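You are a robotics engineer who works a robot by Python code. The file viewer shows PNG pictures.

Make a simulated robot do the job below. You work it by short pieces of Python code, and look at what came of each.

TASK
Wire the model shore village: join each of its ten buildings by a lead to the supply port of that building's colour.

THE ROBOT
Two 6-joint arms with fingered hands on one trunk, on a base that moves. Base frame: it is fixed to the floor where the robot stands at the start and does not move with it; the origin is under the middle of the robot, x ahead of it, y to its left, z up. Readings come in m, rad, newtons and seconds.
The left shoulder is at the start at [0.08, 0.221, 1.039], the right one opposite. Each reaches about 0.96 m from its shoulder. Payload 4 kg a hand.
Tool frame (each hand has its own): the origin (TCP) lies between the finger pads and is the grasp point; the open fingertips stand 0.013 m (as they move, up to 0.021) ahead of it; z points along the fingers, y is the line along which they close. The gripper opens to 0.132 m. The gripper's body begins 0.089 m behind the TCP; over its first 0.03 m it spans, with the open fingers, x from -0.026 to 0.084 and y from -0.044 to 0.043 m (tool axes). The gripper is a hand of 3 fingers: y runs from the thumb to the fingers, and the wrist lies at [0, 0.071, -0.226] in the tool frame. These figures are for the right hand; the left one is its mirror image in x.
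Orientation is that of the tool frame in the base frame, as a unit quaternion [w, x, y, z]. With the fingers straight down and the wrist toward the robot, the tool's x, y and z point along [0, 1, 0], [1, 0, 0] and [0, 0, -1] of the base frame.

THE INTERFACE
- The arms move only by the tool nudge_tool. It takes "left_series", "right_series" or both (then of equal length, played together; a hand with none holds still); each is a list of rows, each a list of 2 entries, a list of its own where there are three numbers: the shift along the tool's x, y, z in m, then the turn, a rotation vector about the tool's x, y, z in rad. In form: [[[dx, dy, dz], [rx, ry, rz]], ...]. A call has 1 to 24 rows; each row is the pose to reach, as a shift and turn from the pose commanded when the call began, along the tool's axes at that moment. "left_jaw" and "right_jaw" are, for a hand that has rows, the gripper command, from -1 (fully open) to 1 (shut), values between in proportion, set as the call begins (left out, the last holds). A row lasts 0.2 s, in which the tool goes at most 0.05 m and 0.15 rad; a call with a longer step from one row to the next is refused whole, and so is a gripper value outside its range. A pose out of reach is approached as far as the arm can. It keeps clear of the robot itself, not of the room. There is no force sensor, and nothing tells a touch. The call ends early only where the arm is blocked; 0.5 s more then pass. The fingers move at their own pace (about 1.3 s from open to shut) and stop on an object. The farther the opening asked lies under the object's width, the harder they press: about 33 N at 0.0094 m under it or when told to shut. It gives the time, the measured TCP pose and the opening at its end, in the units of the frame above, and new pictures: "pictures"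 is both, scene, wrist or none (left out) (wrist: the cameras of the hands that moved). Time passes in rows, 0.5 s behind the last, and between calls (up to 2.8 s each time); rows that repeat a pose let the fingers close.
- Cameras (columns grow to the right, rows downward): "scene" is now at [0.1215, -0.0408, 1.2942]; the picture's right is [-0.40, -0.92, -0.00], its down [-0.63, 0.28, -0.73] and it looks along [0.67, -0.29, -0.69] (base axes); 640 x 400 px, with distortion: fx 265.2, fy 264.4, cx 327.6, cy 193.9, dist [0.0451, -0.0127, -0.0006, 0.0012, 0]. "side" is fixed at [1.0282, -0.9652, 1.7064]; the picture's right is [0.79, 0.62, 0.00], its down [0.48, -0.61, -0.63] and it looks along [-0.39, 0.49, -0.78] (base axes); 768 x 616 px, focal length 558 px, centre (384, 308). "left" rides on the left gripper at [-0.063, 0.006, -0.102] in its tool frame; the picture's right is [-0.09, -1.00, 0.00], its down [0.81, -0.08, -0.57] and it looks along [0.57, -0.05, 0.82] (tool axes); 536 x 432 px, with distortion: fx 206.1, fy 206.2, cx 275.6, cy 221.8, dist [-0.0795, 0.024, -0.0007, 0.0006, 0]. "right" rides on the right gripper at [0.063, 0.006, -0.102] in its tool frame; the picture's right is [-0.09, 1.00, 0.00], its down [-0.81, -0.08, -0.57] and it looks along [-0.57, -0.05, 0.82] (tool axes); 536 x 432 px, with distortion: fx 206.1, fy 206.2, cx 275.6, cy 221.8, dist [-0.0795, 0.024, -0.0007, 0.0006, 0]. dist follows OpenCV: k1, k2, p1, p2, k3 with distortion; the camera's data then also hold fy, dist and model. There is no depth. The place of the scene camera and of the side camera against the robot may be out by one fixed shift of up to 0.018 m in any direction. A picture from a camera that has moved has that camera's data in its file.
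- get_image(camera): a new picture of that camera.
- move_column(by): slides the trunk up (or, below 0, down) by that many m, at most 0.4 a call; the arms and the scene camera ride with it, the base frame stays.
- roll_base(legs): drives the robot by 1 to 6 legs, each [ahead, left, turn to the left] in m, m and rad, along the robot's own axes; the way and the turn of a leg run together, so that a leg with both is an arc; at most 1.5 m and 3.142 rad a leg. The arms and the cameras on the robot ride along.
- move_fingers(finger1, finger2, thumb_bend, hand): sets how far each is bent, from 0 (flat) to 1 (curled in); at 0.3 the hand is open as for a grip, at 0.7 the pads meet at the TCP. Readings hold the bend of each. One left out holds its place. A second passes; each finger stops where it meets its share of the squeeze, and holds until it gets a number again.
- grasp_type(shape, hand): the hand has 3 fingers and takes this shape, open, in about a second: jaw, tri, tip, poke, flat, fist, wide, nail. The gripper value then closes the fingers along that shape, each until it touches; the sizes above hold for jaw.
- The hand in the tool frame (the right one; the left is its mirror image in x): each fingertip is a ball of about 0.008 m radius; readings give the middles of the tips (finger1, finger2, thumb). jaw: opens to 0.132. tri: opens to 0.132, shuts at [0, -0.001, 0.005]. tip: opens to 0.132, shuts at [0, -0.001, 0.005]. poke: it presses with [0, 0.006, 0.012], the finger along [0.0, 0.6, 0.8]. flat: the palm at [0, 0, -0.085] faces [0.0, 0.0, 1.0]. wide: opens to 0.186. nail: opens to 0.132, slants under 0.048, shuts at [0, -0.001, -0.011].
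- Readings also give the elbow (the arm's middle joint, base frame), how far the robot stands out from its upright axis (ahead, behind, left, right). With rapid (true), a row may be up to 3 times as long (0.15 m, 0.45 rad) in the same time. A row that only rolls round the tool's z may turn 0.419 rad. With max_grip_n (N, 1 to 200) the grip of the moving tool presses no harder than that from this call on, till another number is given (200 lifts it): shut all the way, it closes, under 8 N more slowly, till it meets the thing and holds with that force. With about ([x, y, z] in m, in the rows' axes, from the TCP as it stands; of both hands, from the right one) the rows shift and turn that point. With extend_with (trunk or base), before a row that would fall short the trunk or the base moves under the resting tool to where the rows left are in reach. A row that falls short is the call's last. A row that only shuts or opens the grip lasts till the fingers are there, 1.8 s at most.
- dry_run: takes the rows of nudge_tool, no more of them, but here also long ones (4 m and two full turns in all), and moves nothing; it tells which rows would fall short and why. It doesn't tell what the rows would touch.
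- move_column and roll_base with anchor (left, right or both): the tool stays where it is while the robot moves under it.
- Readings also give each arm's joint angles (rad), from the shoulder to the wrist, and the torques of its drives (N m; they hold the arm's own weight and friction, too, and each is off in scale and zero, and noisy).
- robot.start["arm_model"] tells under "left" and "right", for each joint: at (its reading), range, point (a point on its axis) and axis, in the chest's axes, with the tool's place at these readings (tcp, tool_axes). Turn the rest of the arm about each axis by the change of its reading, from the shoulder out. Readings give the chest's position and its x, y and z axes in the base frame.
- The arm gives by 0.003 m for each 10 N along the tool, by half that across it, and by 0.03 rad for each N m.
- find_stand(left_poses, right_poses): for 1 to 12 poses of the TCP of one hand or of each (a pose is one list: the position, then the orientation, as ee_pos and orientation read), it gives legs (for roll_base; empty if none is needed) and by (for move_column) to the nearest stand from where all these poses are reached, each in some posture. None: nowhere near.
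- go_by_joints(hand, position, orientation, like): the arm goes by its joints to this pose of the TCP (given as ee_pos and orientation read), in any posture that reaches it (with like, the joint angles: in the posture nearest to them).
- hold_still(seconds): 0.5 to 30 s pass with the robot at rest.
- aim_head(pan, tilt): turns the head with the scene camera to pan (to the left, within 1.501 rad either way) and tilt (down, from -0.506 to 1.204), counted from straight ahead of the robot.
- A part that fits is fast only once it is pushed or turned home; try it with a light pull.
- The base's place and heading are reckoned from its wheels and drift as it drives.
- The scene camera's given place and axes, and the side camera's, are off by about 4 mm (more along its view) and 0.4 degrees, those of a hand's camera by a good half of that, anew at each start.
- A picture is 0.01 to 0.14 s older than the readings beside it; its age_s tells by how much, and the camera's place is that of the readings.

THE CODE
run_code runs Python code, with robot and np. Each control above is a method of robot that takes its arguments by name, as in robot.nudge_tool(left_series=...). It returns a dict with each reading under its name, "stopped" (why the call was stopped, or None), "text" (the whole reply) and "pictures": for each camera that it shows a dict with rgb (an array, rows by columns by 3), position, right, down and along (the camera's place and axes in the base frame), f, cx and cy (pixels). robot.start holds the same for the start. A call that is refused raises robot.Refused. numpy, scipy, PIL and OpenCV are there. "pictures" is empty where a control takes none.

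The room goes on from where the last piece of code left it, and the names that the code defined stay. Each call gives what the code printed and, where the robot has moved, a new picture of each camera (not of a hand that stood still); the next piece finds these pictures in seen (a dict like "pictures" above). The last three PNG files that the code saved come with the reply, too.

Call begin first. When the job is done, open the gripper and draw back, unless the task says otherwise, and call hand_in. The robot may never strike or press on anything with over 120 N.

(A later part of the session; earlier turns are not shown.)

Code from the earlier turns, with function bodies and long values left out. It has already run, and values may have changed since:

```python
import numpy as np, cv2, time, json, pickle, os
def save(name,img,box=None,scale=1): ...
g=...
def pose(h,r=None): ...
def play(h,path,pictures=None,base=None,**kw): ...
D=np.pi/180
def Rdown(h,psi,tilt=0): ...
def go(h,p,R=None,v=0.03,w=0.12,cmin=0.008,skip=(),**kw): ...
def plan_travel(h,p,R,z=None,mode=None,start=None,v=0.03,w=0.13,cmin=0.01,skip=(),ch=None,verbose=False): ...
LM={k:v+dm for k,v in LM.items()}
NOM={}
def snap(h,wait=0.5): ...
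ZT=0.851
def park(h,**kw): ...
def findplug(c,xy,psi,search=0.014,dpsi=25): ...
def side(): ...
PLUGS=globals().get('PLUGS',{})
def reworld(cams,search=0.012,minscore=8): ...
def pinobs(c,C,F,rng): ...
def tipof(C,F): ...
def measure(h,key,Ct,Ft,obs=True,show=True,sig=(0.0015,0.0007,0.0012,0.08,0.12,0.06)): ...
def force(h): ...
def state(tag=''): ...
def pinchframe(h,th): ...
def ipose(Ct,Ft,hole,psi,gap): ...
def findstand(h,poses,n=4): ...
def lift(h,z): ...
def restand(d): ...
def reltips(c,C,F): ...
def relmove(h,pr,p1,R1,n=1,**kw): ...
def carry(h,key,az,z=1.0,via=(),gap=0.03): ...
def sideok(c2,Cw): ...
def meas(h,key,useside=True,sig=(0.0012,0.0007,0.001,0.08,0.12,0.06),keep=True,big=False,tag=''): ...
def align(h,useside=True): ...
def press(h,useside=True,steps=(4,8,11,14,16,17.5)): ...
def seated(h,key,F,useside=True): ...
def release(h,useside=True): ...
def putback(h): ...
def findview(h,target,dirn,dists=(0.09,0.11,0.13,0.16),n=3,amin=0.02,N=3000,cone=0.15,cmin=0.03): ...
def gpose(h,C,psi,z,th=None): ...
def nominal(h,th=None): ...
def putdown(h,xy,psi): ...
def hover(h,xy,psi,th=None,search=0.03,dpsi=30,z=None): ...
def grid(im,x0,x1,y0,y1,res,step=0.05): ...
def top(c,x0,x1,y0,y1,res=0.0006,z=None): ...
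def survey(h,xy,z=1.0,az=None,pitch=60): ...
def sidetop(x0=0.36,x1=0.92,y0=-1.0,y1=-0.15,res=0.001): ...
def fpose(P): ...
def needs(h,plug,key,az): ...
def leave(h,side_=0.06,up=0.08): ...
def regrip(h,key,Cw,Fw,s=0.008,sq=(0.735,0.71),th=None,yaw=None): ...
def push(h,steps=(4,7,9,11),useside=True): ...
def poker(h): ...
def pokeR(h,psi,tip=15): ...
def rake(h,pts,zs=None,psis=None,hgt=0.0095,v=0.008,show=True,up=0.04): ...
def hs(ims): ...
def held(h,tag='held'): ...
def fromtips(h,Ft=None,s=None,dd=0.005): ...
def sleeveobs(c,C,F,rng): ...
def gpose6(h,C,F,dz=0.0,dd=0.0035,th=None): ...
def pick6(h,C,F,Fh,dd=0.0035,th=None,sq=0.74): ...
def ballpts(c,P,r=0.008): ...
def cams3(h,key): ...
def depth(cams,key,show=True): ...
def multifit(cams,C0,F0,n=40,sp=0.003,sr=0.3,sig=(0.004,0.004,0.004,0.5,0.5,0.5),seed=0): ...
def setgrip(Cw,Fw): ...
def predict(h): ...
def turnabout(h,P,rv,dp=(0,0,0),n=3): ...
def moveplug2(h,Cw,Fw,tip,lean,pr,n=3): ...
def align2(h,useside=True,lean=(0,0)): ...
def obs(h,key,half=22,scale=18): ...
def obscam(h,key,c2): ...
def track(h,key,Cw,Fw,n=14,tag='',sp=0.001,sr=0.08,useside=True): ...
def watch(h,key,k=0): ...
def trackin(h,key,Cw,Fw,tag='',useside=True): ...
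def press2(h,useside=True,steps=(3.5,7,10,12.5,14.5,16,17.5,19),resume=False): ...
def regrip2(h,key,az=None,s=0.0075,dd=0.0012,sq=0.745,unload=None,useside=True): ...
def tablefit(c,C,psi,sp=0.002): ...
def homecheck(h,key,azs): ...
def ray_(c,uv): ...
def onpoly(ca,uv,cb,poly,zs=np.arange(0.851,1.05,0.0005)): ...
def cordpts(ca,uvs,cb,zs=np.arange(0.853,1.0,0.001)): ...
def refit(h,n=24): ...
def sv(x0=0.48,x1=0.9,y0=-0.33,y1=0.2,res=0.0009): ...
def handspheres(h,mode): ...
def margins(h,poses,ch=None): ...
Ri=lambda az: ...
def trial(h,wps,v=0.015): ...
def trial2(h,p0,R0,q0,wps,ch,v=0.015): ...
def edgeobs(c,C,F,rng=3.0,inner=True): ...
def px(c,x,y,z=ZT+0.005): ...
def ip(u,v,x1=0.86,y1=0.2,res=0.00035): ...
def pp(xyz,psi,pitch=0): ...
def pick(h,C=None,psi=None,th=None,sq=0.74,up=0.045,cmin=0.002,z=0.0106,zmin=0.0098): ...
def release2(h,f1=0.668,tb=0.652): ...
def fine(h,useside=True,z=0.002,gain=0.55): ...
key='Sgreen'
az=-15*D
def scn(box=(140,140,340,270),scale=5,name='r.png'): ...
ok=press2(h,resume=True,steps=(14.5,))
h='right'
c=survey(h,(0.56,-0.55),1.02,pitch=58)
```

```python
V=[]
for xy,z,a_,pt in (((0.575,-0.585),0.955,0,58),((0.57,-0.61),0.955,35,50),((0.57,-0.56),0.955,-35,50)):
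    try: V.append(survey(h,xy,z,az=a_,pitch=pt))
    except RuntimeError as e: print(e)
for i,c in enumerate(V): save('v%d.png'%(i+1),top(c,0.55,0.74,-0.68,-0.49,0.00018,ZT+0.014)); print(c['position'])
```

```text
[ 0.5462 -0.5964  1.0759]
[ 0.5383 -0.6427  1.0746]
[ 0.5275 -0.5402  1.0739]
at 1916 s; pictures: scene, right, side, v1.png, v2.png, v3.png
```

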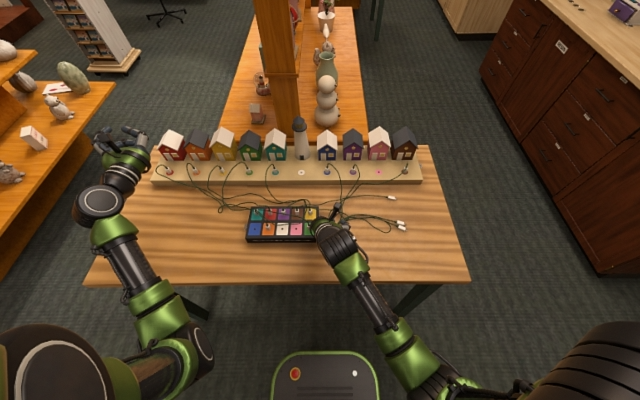

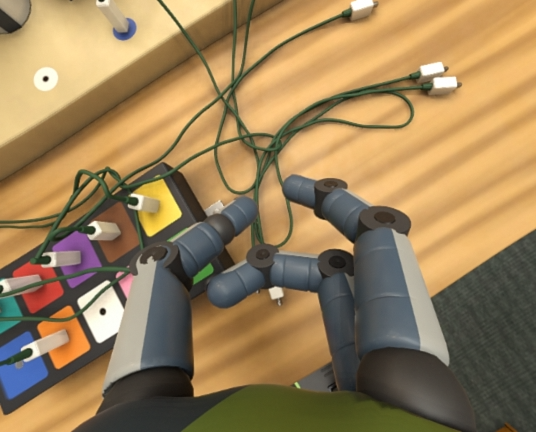

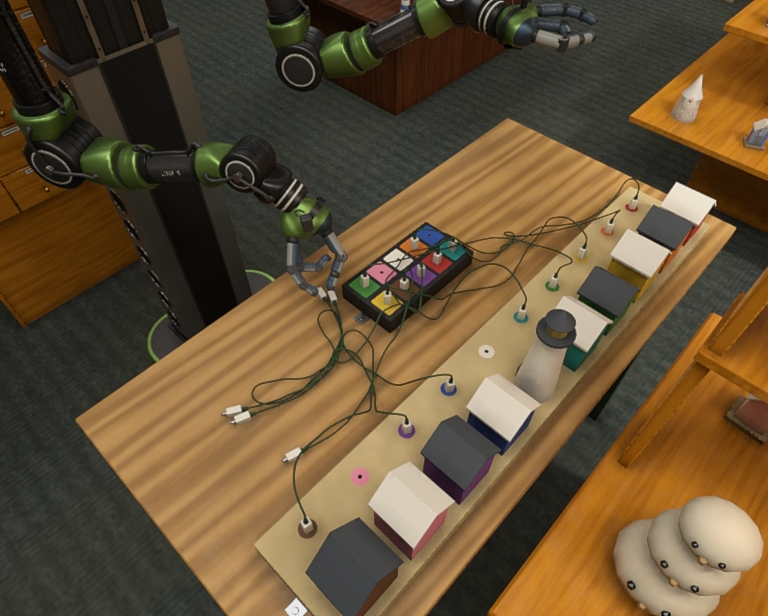

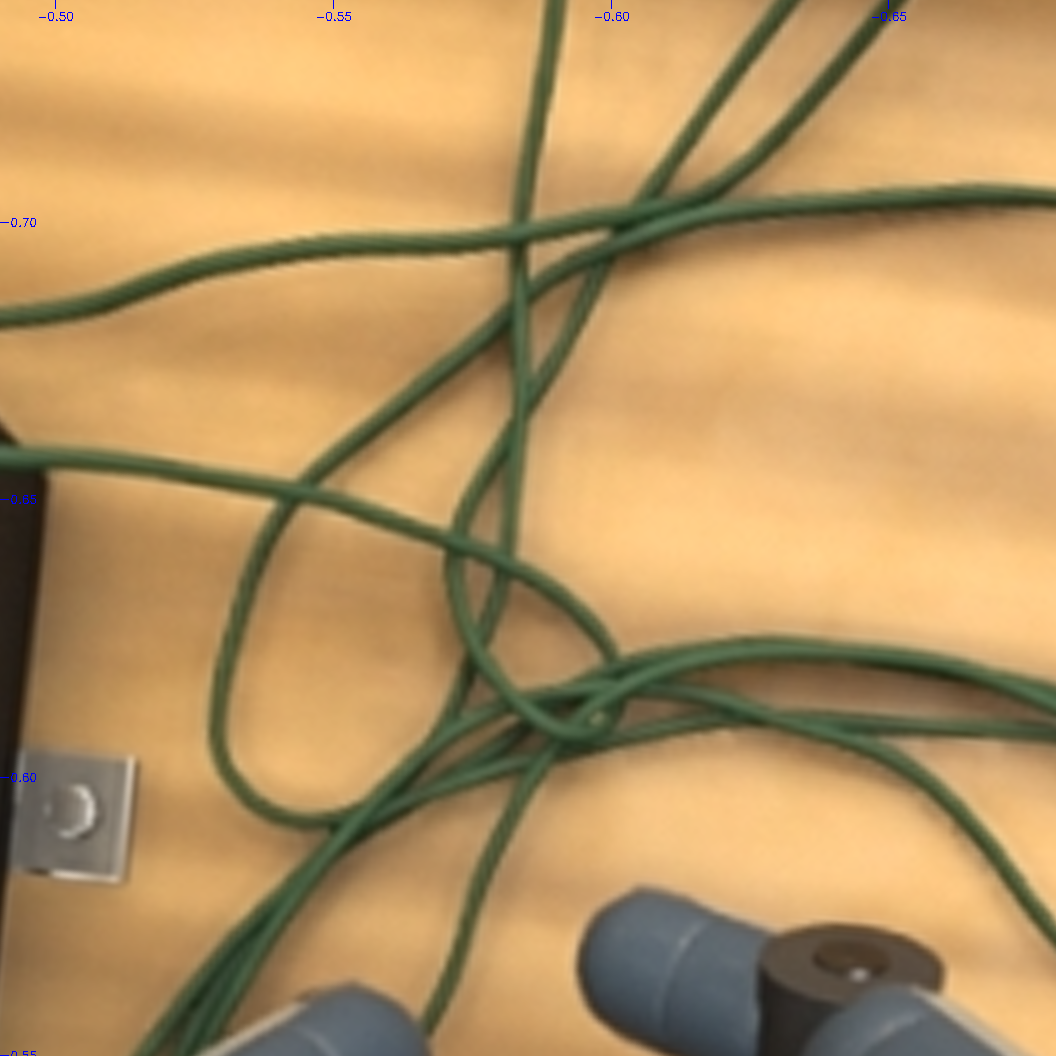

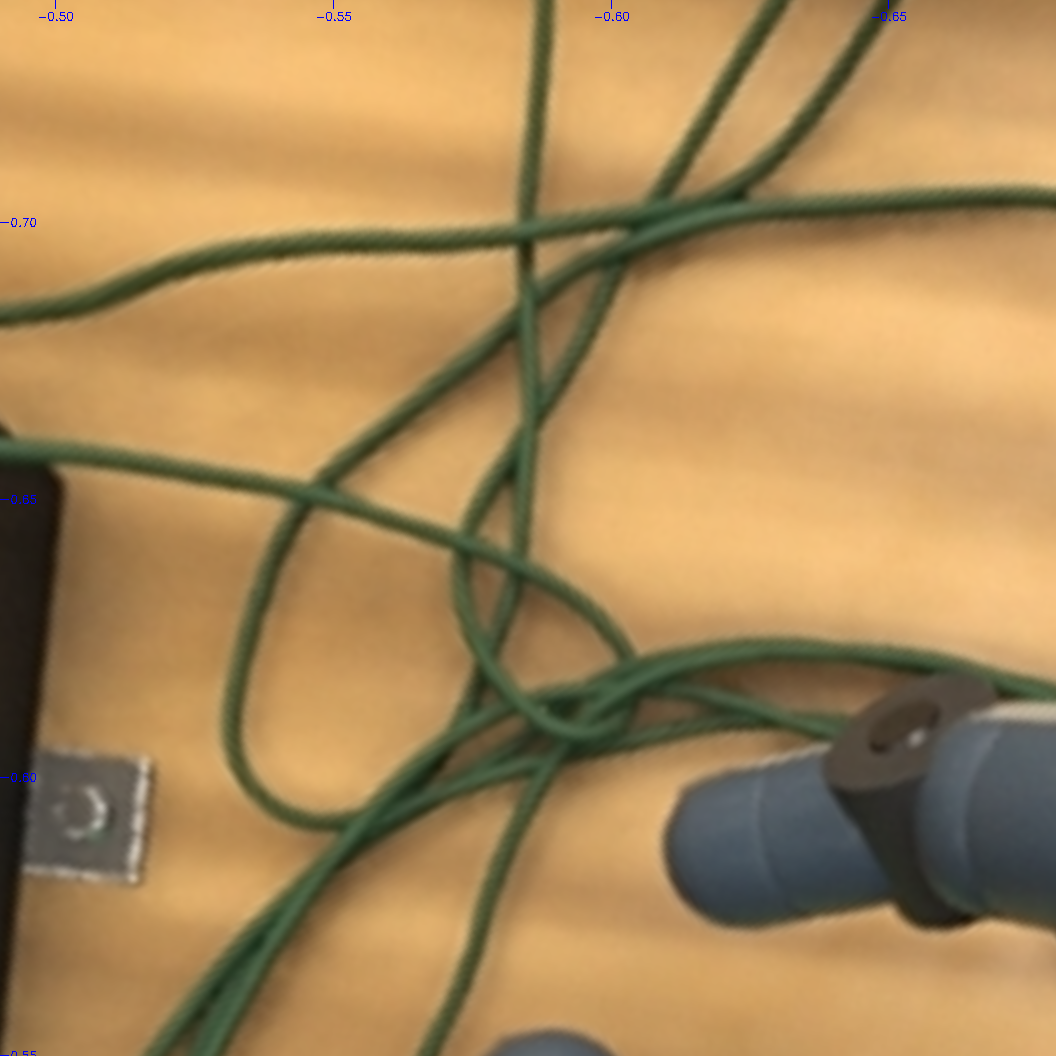

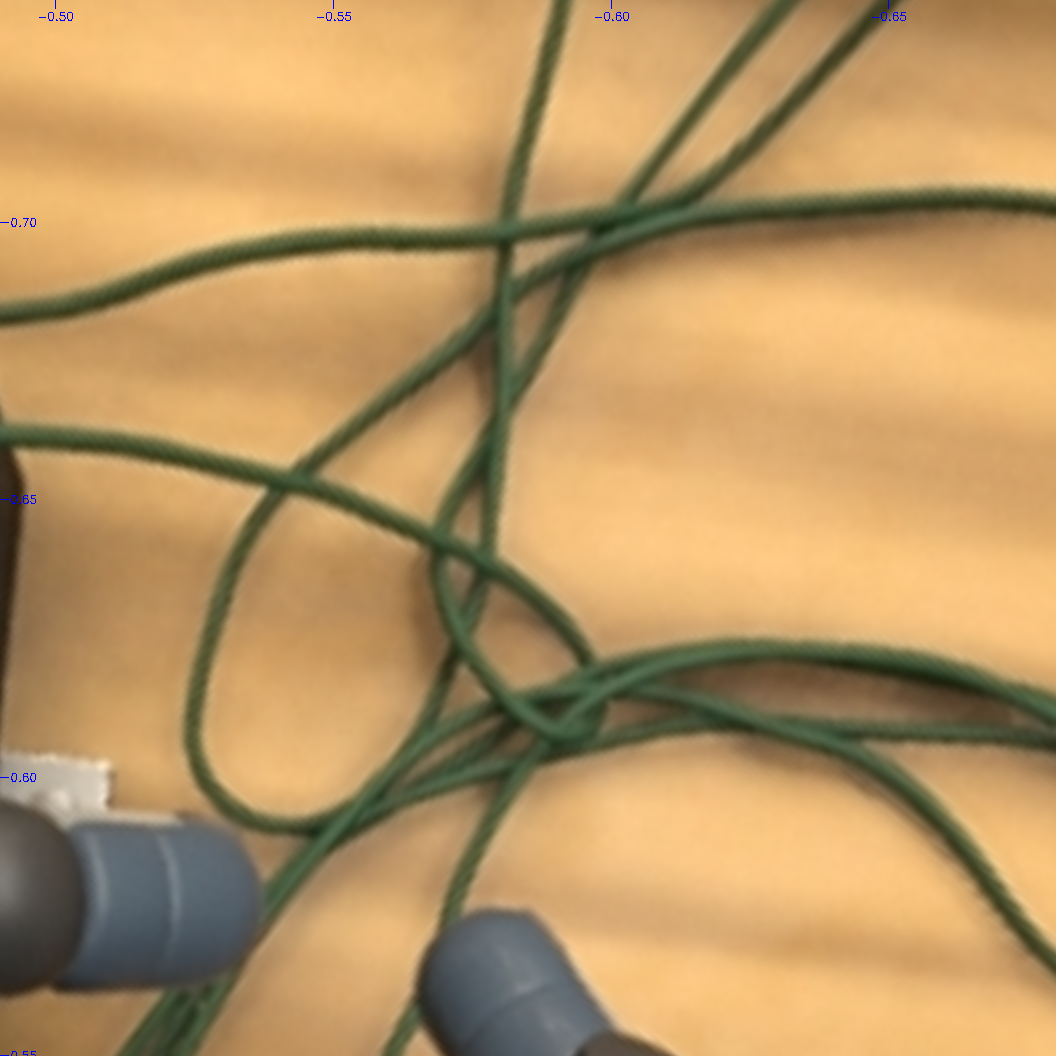

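```python
def closeup(h,P,psi,d=0.045,zc=0.955,tilt=33):
    R=Rdown(h,psi*D,tilt*D); cam=np.array([P[0]-d*np.cos(psi*D),P[1]-d*np.sin(psi*D),zc]); p=cam-R@NOM[h][0]
    path,k=plan_travel(h,p,R,cmin=0.012)
    if path is None: print('no',psi,[(c['m'],c['c']) for c in k][:2]); return None
    play(h,path); print(psi,p.round(3)); return snap(h)
W=[]
for ps in (-10,-60):
    c=closeup(h,(0.605,-0.585),ps,d=0.06)
    if c: W.append(c)
for i,c in enumerate(W): save('v%d.png'%(i+1),top(c,0.575,0.66,-0.65,-0.53,0.0001,ZT+0.010))
```

```text
-10 [ 0.653 -0.599  0.904]
-60 [ 0.625 -0.631  0.904]
at 1927 s; pictures: scene, right, side, v1.png, v2.png
```

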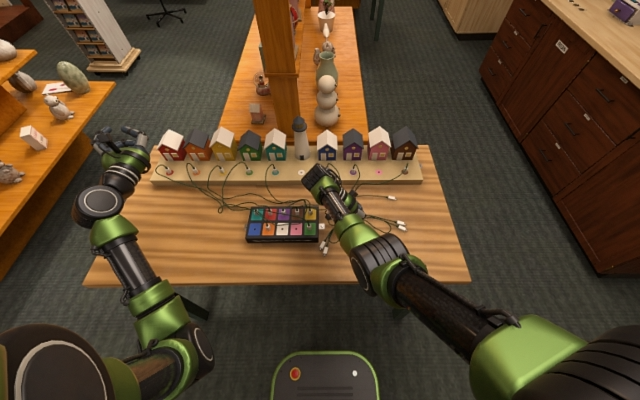

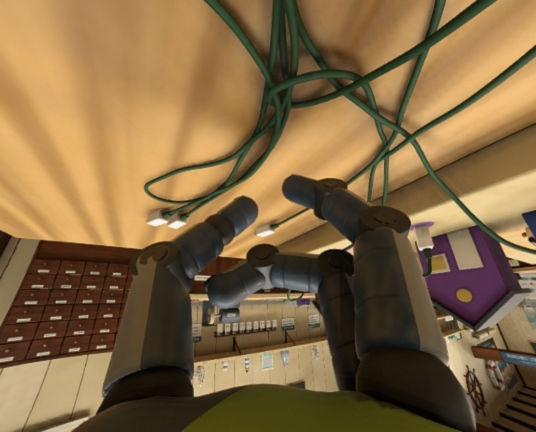

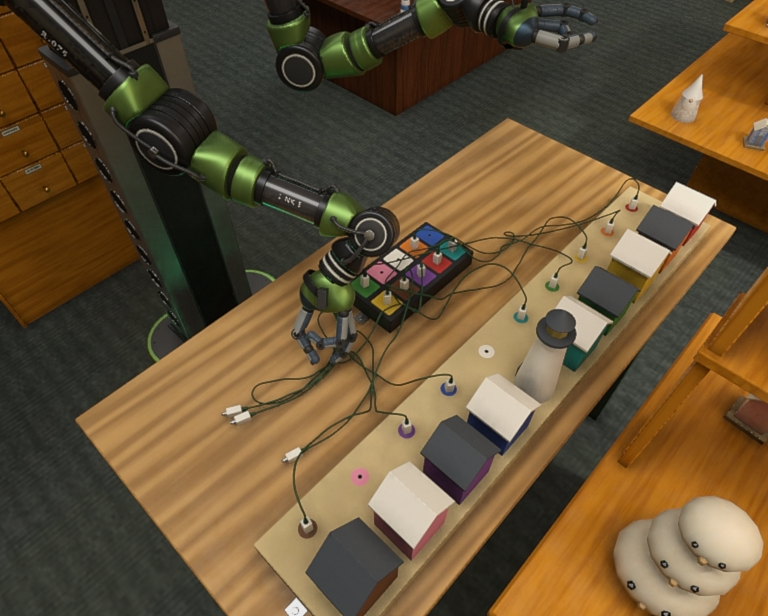

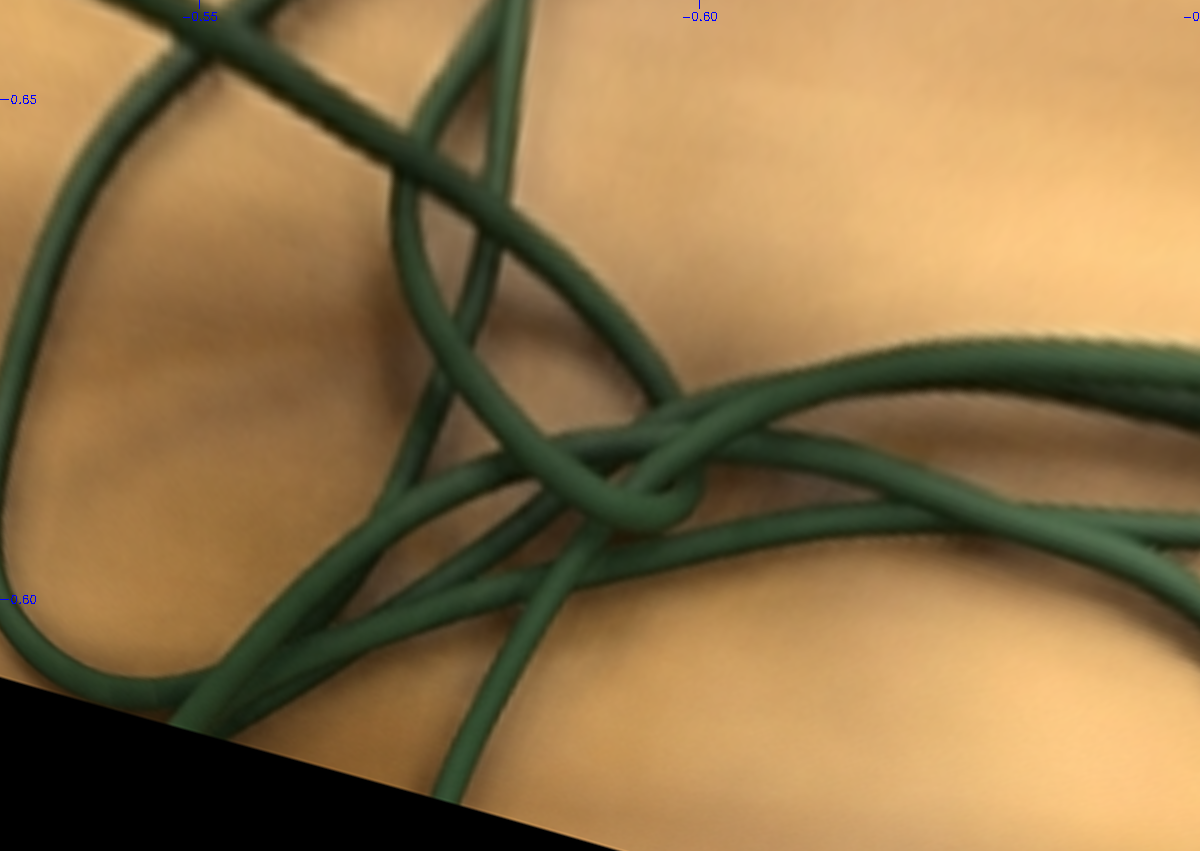

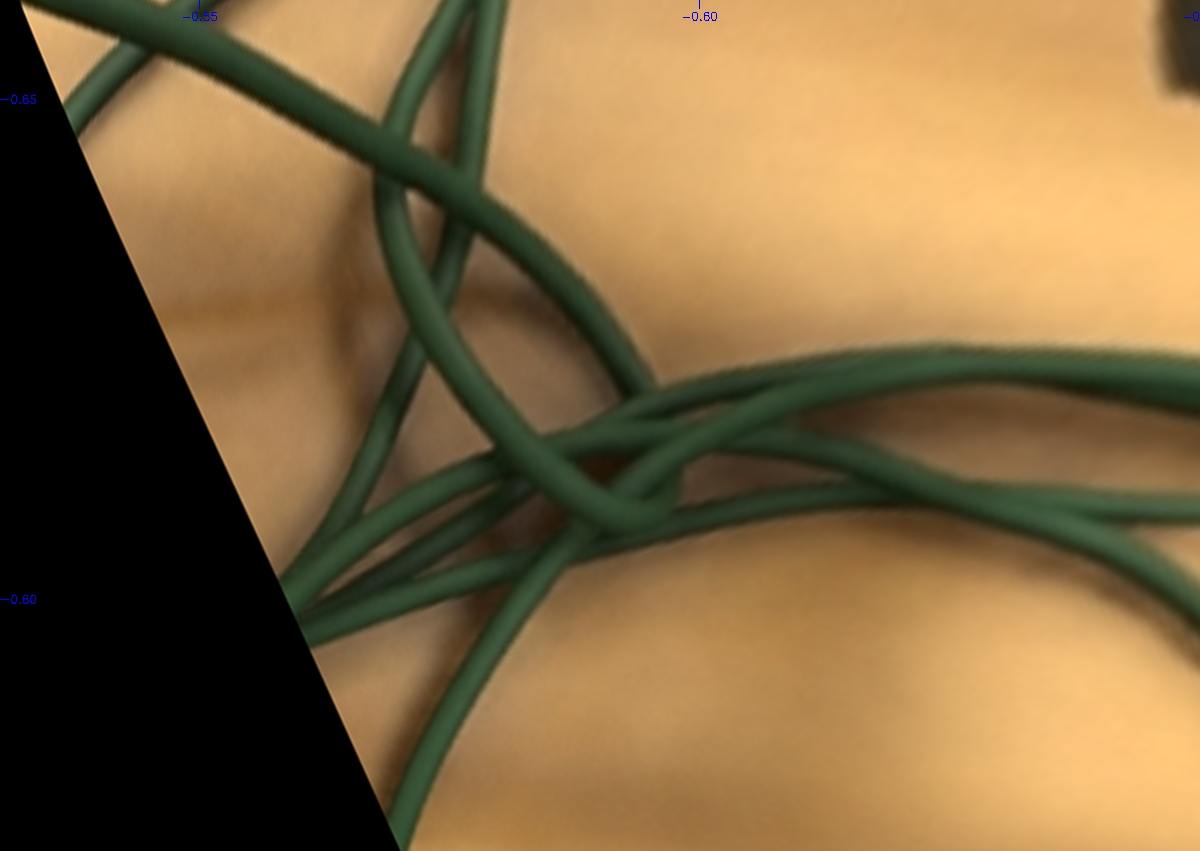

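```python
W2=[]
c=closeup(h,(0.565,-0.54),-10,d=0.065); W2.append(c)
c=closeup(h,(0.56,-0.535),-45,d=0.055,zc=0.965); W2.append(c)
c=closeup(h,(0.59,-0.72),-10,d=0.075); W2.append(c)
save('v1.png',top(W2[0],0.51,0.615,-0.595,-0.485,0.0001,ZT+0.008)); save('v2.png',top(W2[1],0.50,0.615,-0.595,-0.485,0.0001,ZT+0.008)); save('v3.png',top(W2[2],0.53,0.635,-0.81,-0.63,0.00015,ZT+0.007))
```

```text
-10 [ 0.608 -0.553  0.904]
no -45 [(-0.007, (0.0272, 'supply', 4)), (-0.149, (0.0345, 'Sgreen', 4))]
-10 [ 0.623 -0.732  0.904]
Traceback (most recent call last):
  File "code297", line 5, in <module>
    save('v1.png',top(W2[0],0.51,0.615,-0.595,-0.485,0.0001,ZT+0.008)); save('v2.png',top(W2[1],0.50,0.615,-0.595,-0.485,0.0001,ZT+0.008)); save('v3.png',top(W2[2],0.53,0.635,-0.81,-0.63,0.00015,ZT+0.007))
                                                                                      ~~~^^^^^^^^^^^^^^^^^^^^^^^^^^^^^^^^^^^^^^^^^^^^^^^^
TypeError: 'NoneType' object is not subscriptable
at 1931 s; pictures: scene, right, side, v1.png
```

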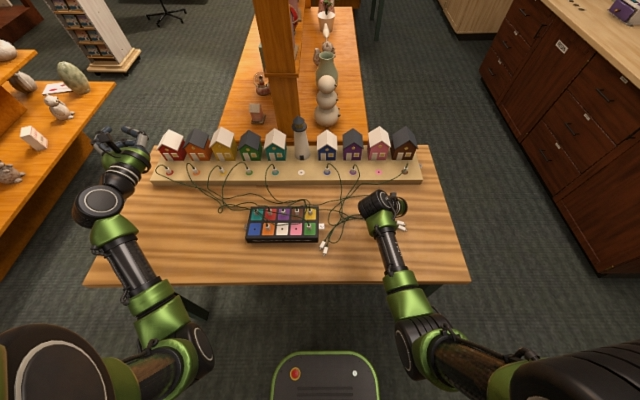

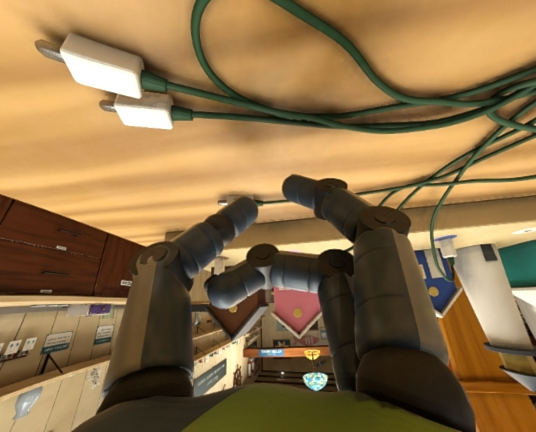

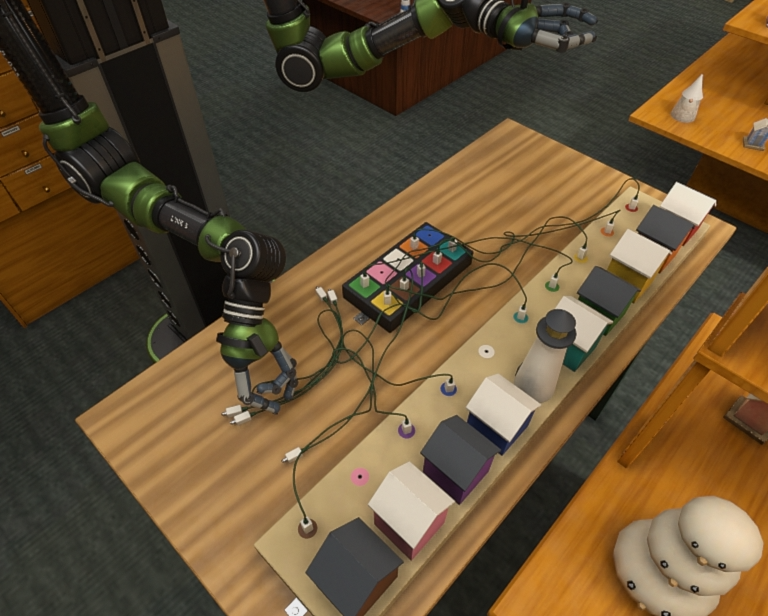

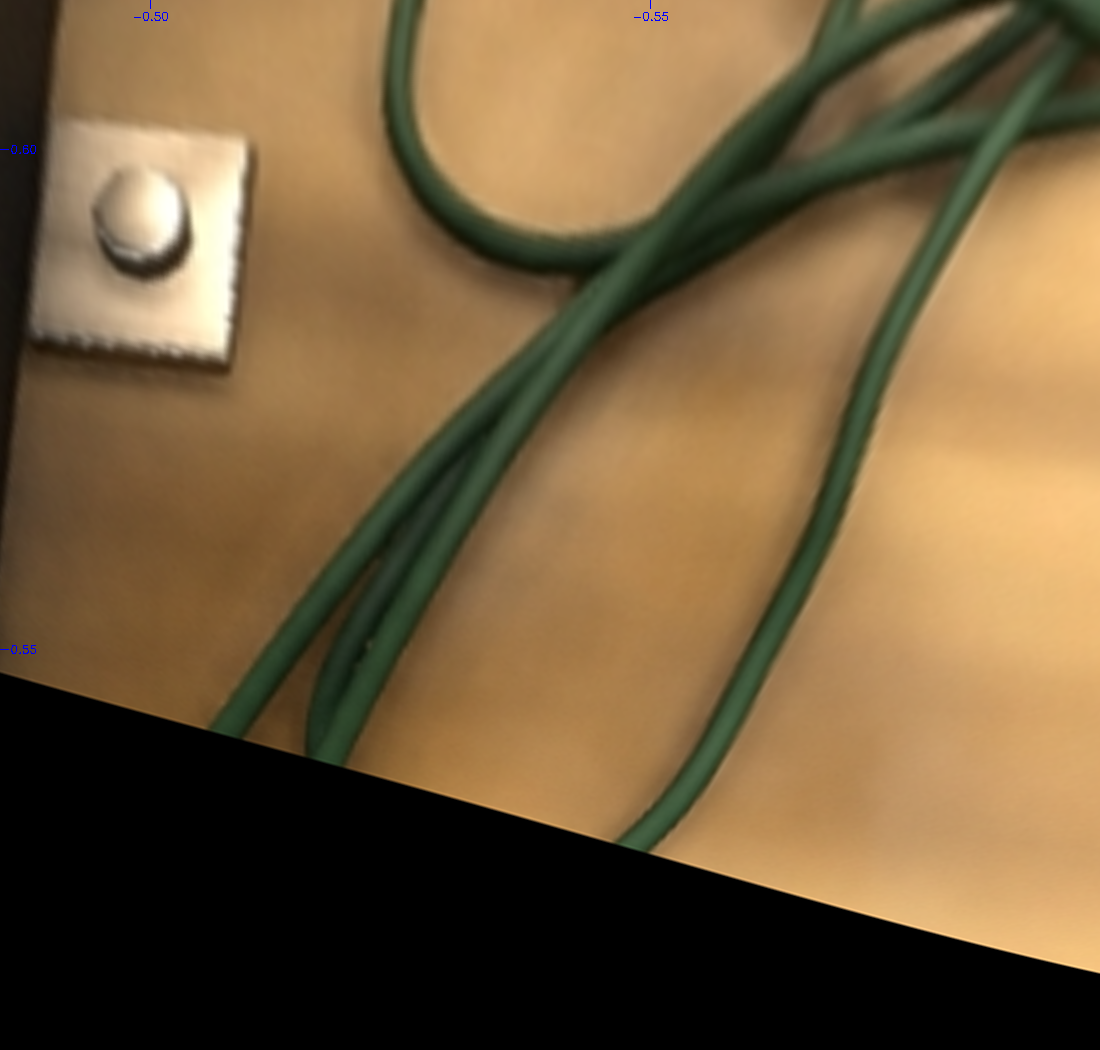

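```python
save('v3.png',top(W2[2],0.53,0.635,-0.81,-0.63,0.00015,ZT+0.007))
c=closeup(h,(0.60,-0.70),-40,d=0.06); W2.append(c)
if c: save('v2.png',top(c,0.55,0.645,-0.78,-0.63,0.00013,ZT+0.007))
c=closeup(h,(0.695,-0.61),-20,d=0.075,zc=0.975,tilt=36); W2.append(c)
if c: save('v1.png',top(c,0.65,0.74,-0.67,-0.55,0.00011,ZT+0.008))
```

```text
-40 [ 0.634 -0.736  0.904]
-20 [ 0.728 -0.628  0.93 ]
at 1935 s; pictures: scene, right, side, v3.png, v2.png, v1.png
```

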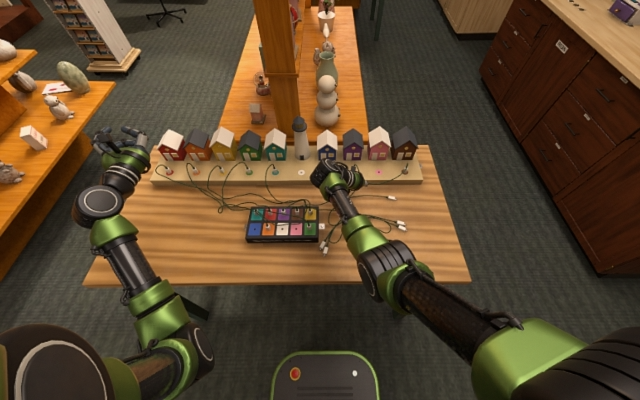

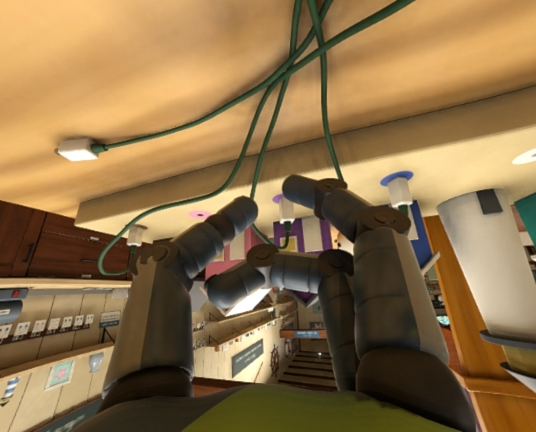

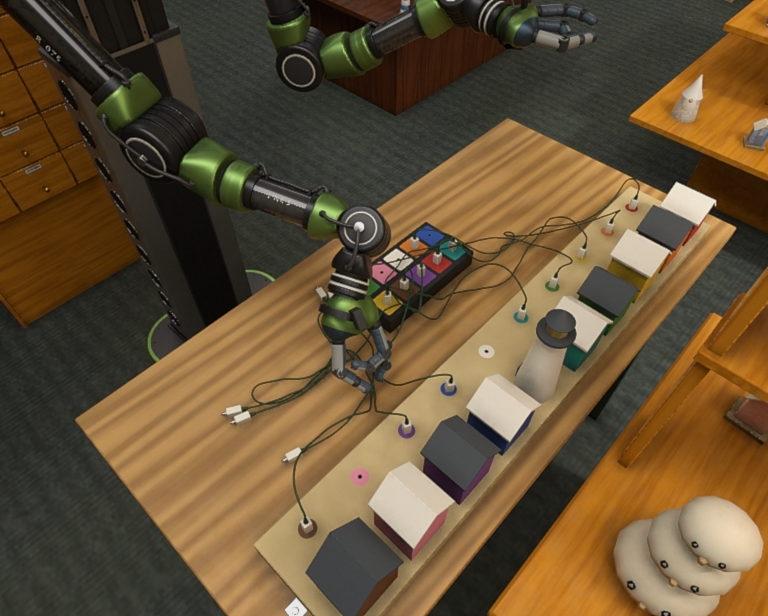

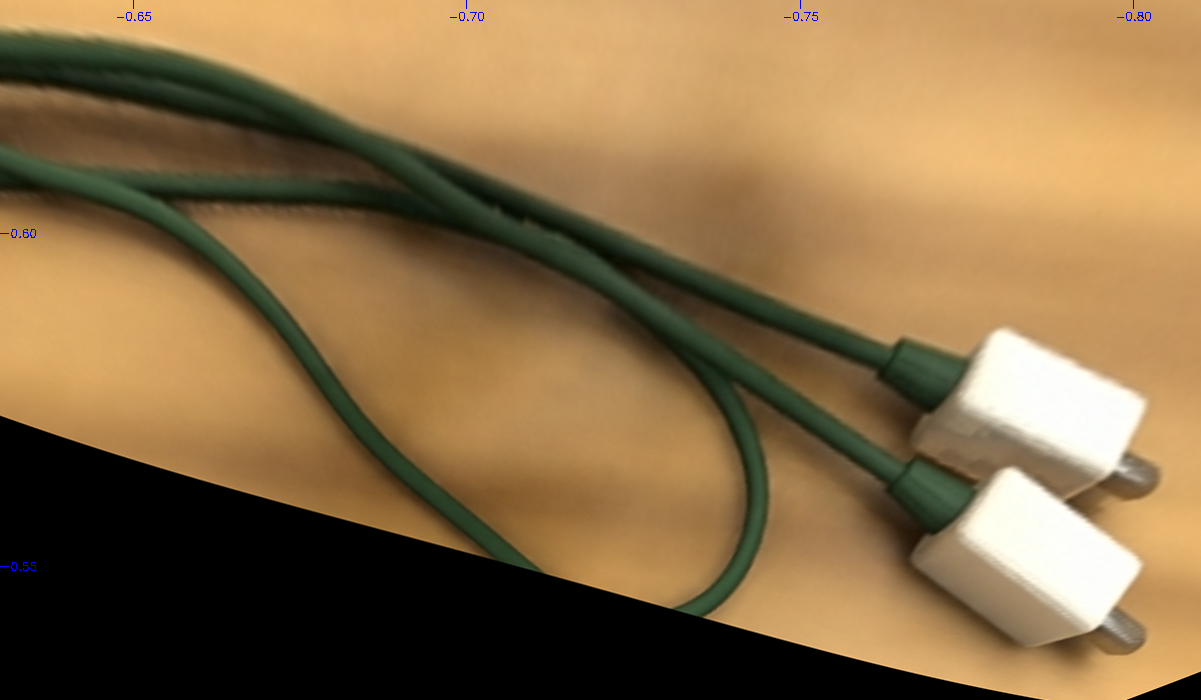

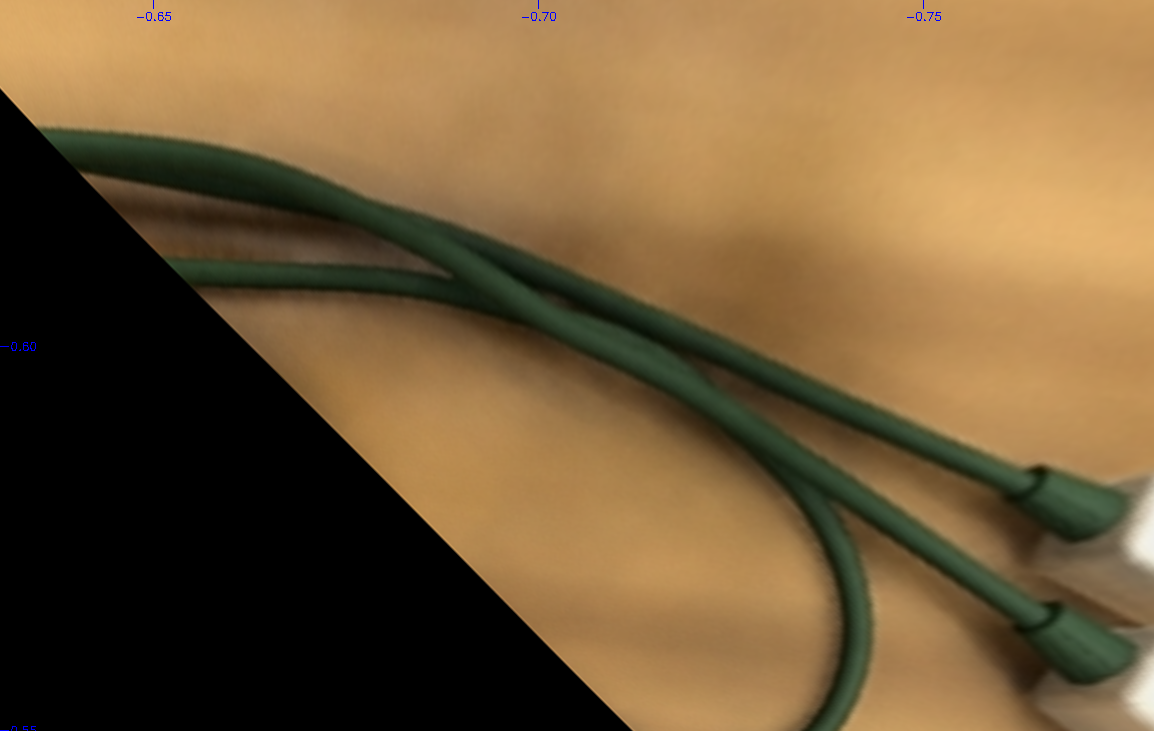

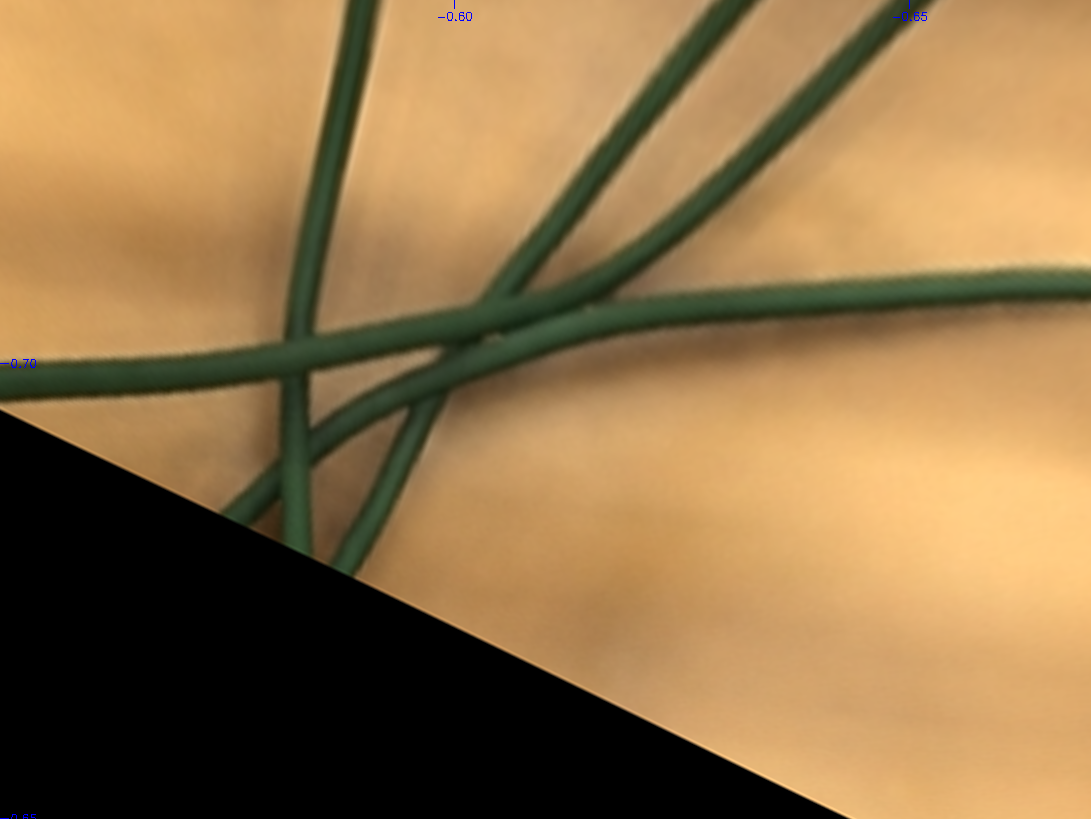

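```python
go(h,pose(h)[0]+[-0.03,0,0.06],v=0.02)
c=survey(h,(0.47,-0.52),0.94,pitch=58); save('v1.png',top(c,0.43,0.63,-0.63,-0.42,0.00022))
for k,(xy,ps) in dict(Aa=((0.497,-0.50),160),Ab=((0.518,-0.493),150)).items():
    C,psi,F,info=findplug(c,xy,ps*D,0.006,15); PLUGS[k]=(C,psi); print(k,C.round(4),round(psi/D,1),round(info['score']),round(info['rms'],2))
```

```text
Aa [ 0.4976 -0.5001  0.857 ] 158.3 170 0.85
Ab [ 0.5197 -0.4928  0.857 ] 148.2 167 1.01
at 1943 s; pictures: scene, right, side, v1.png
```

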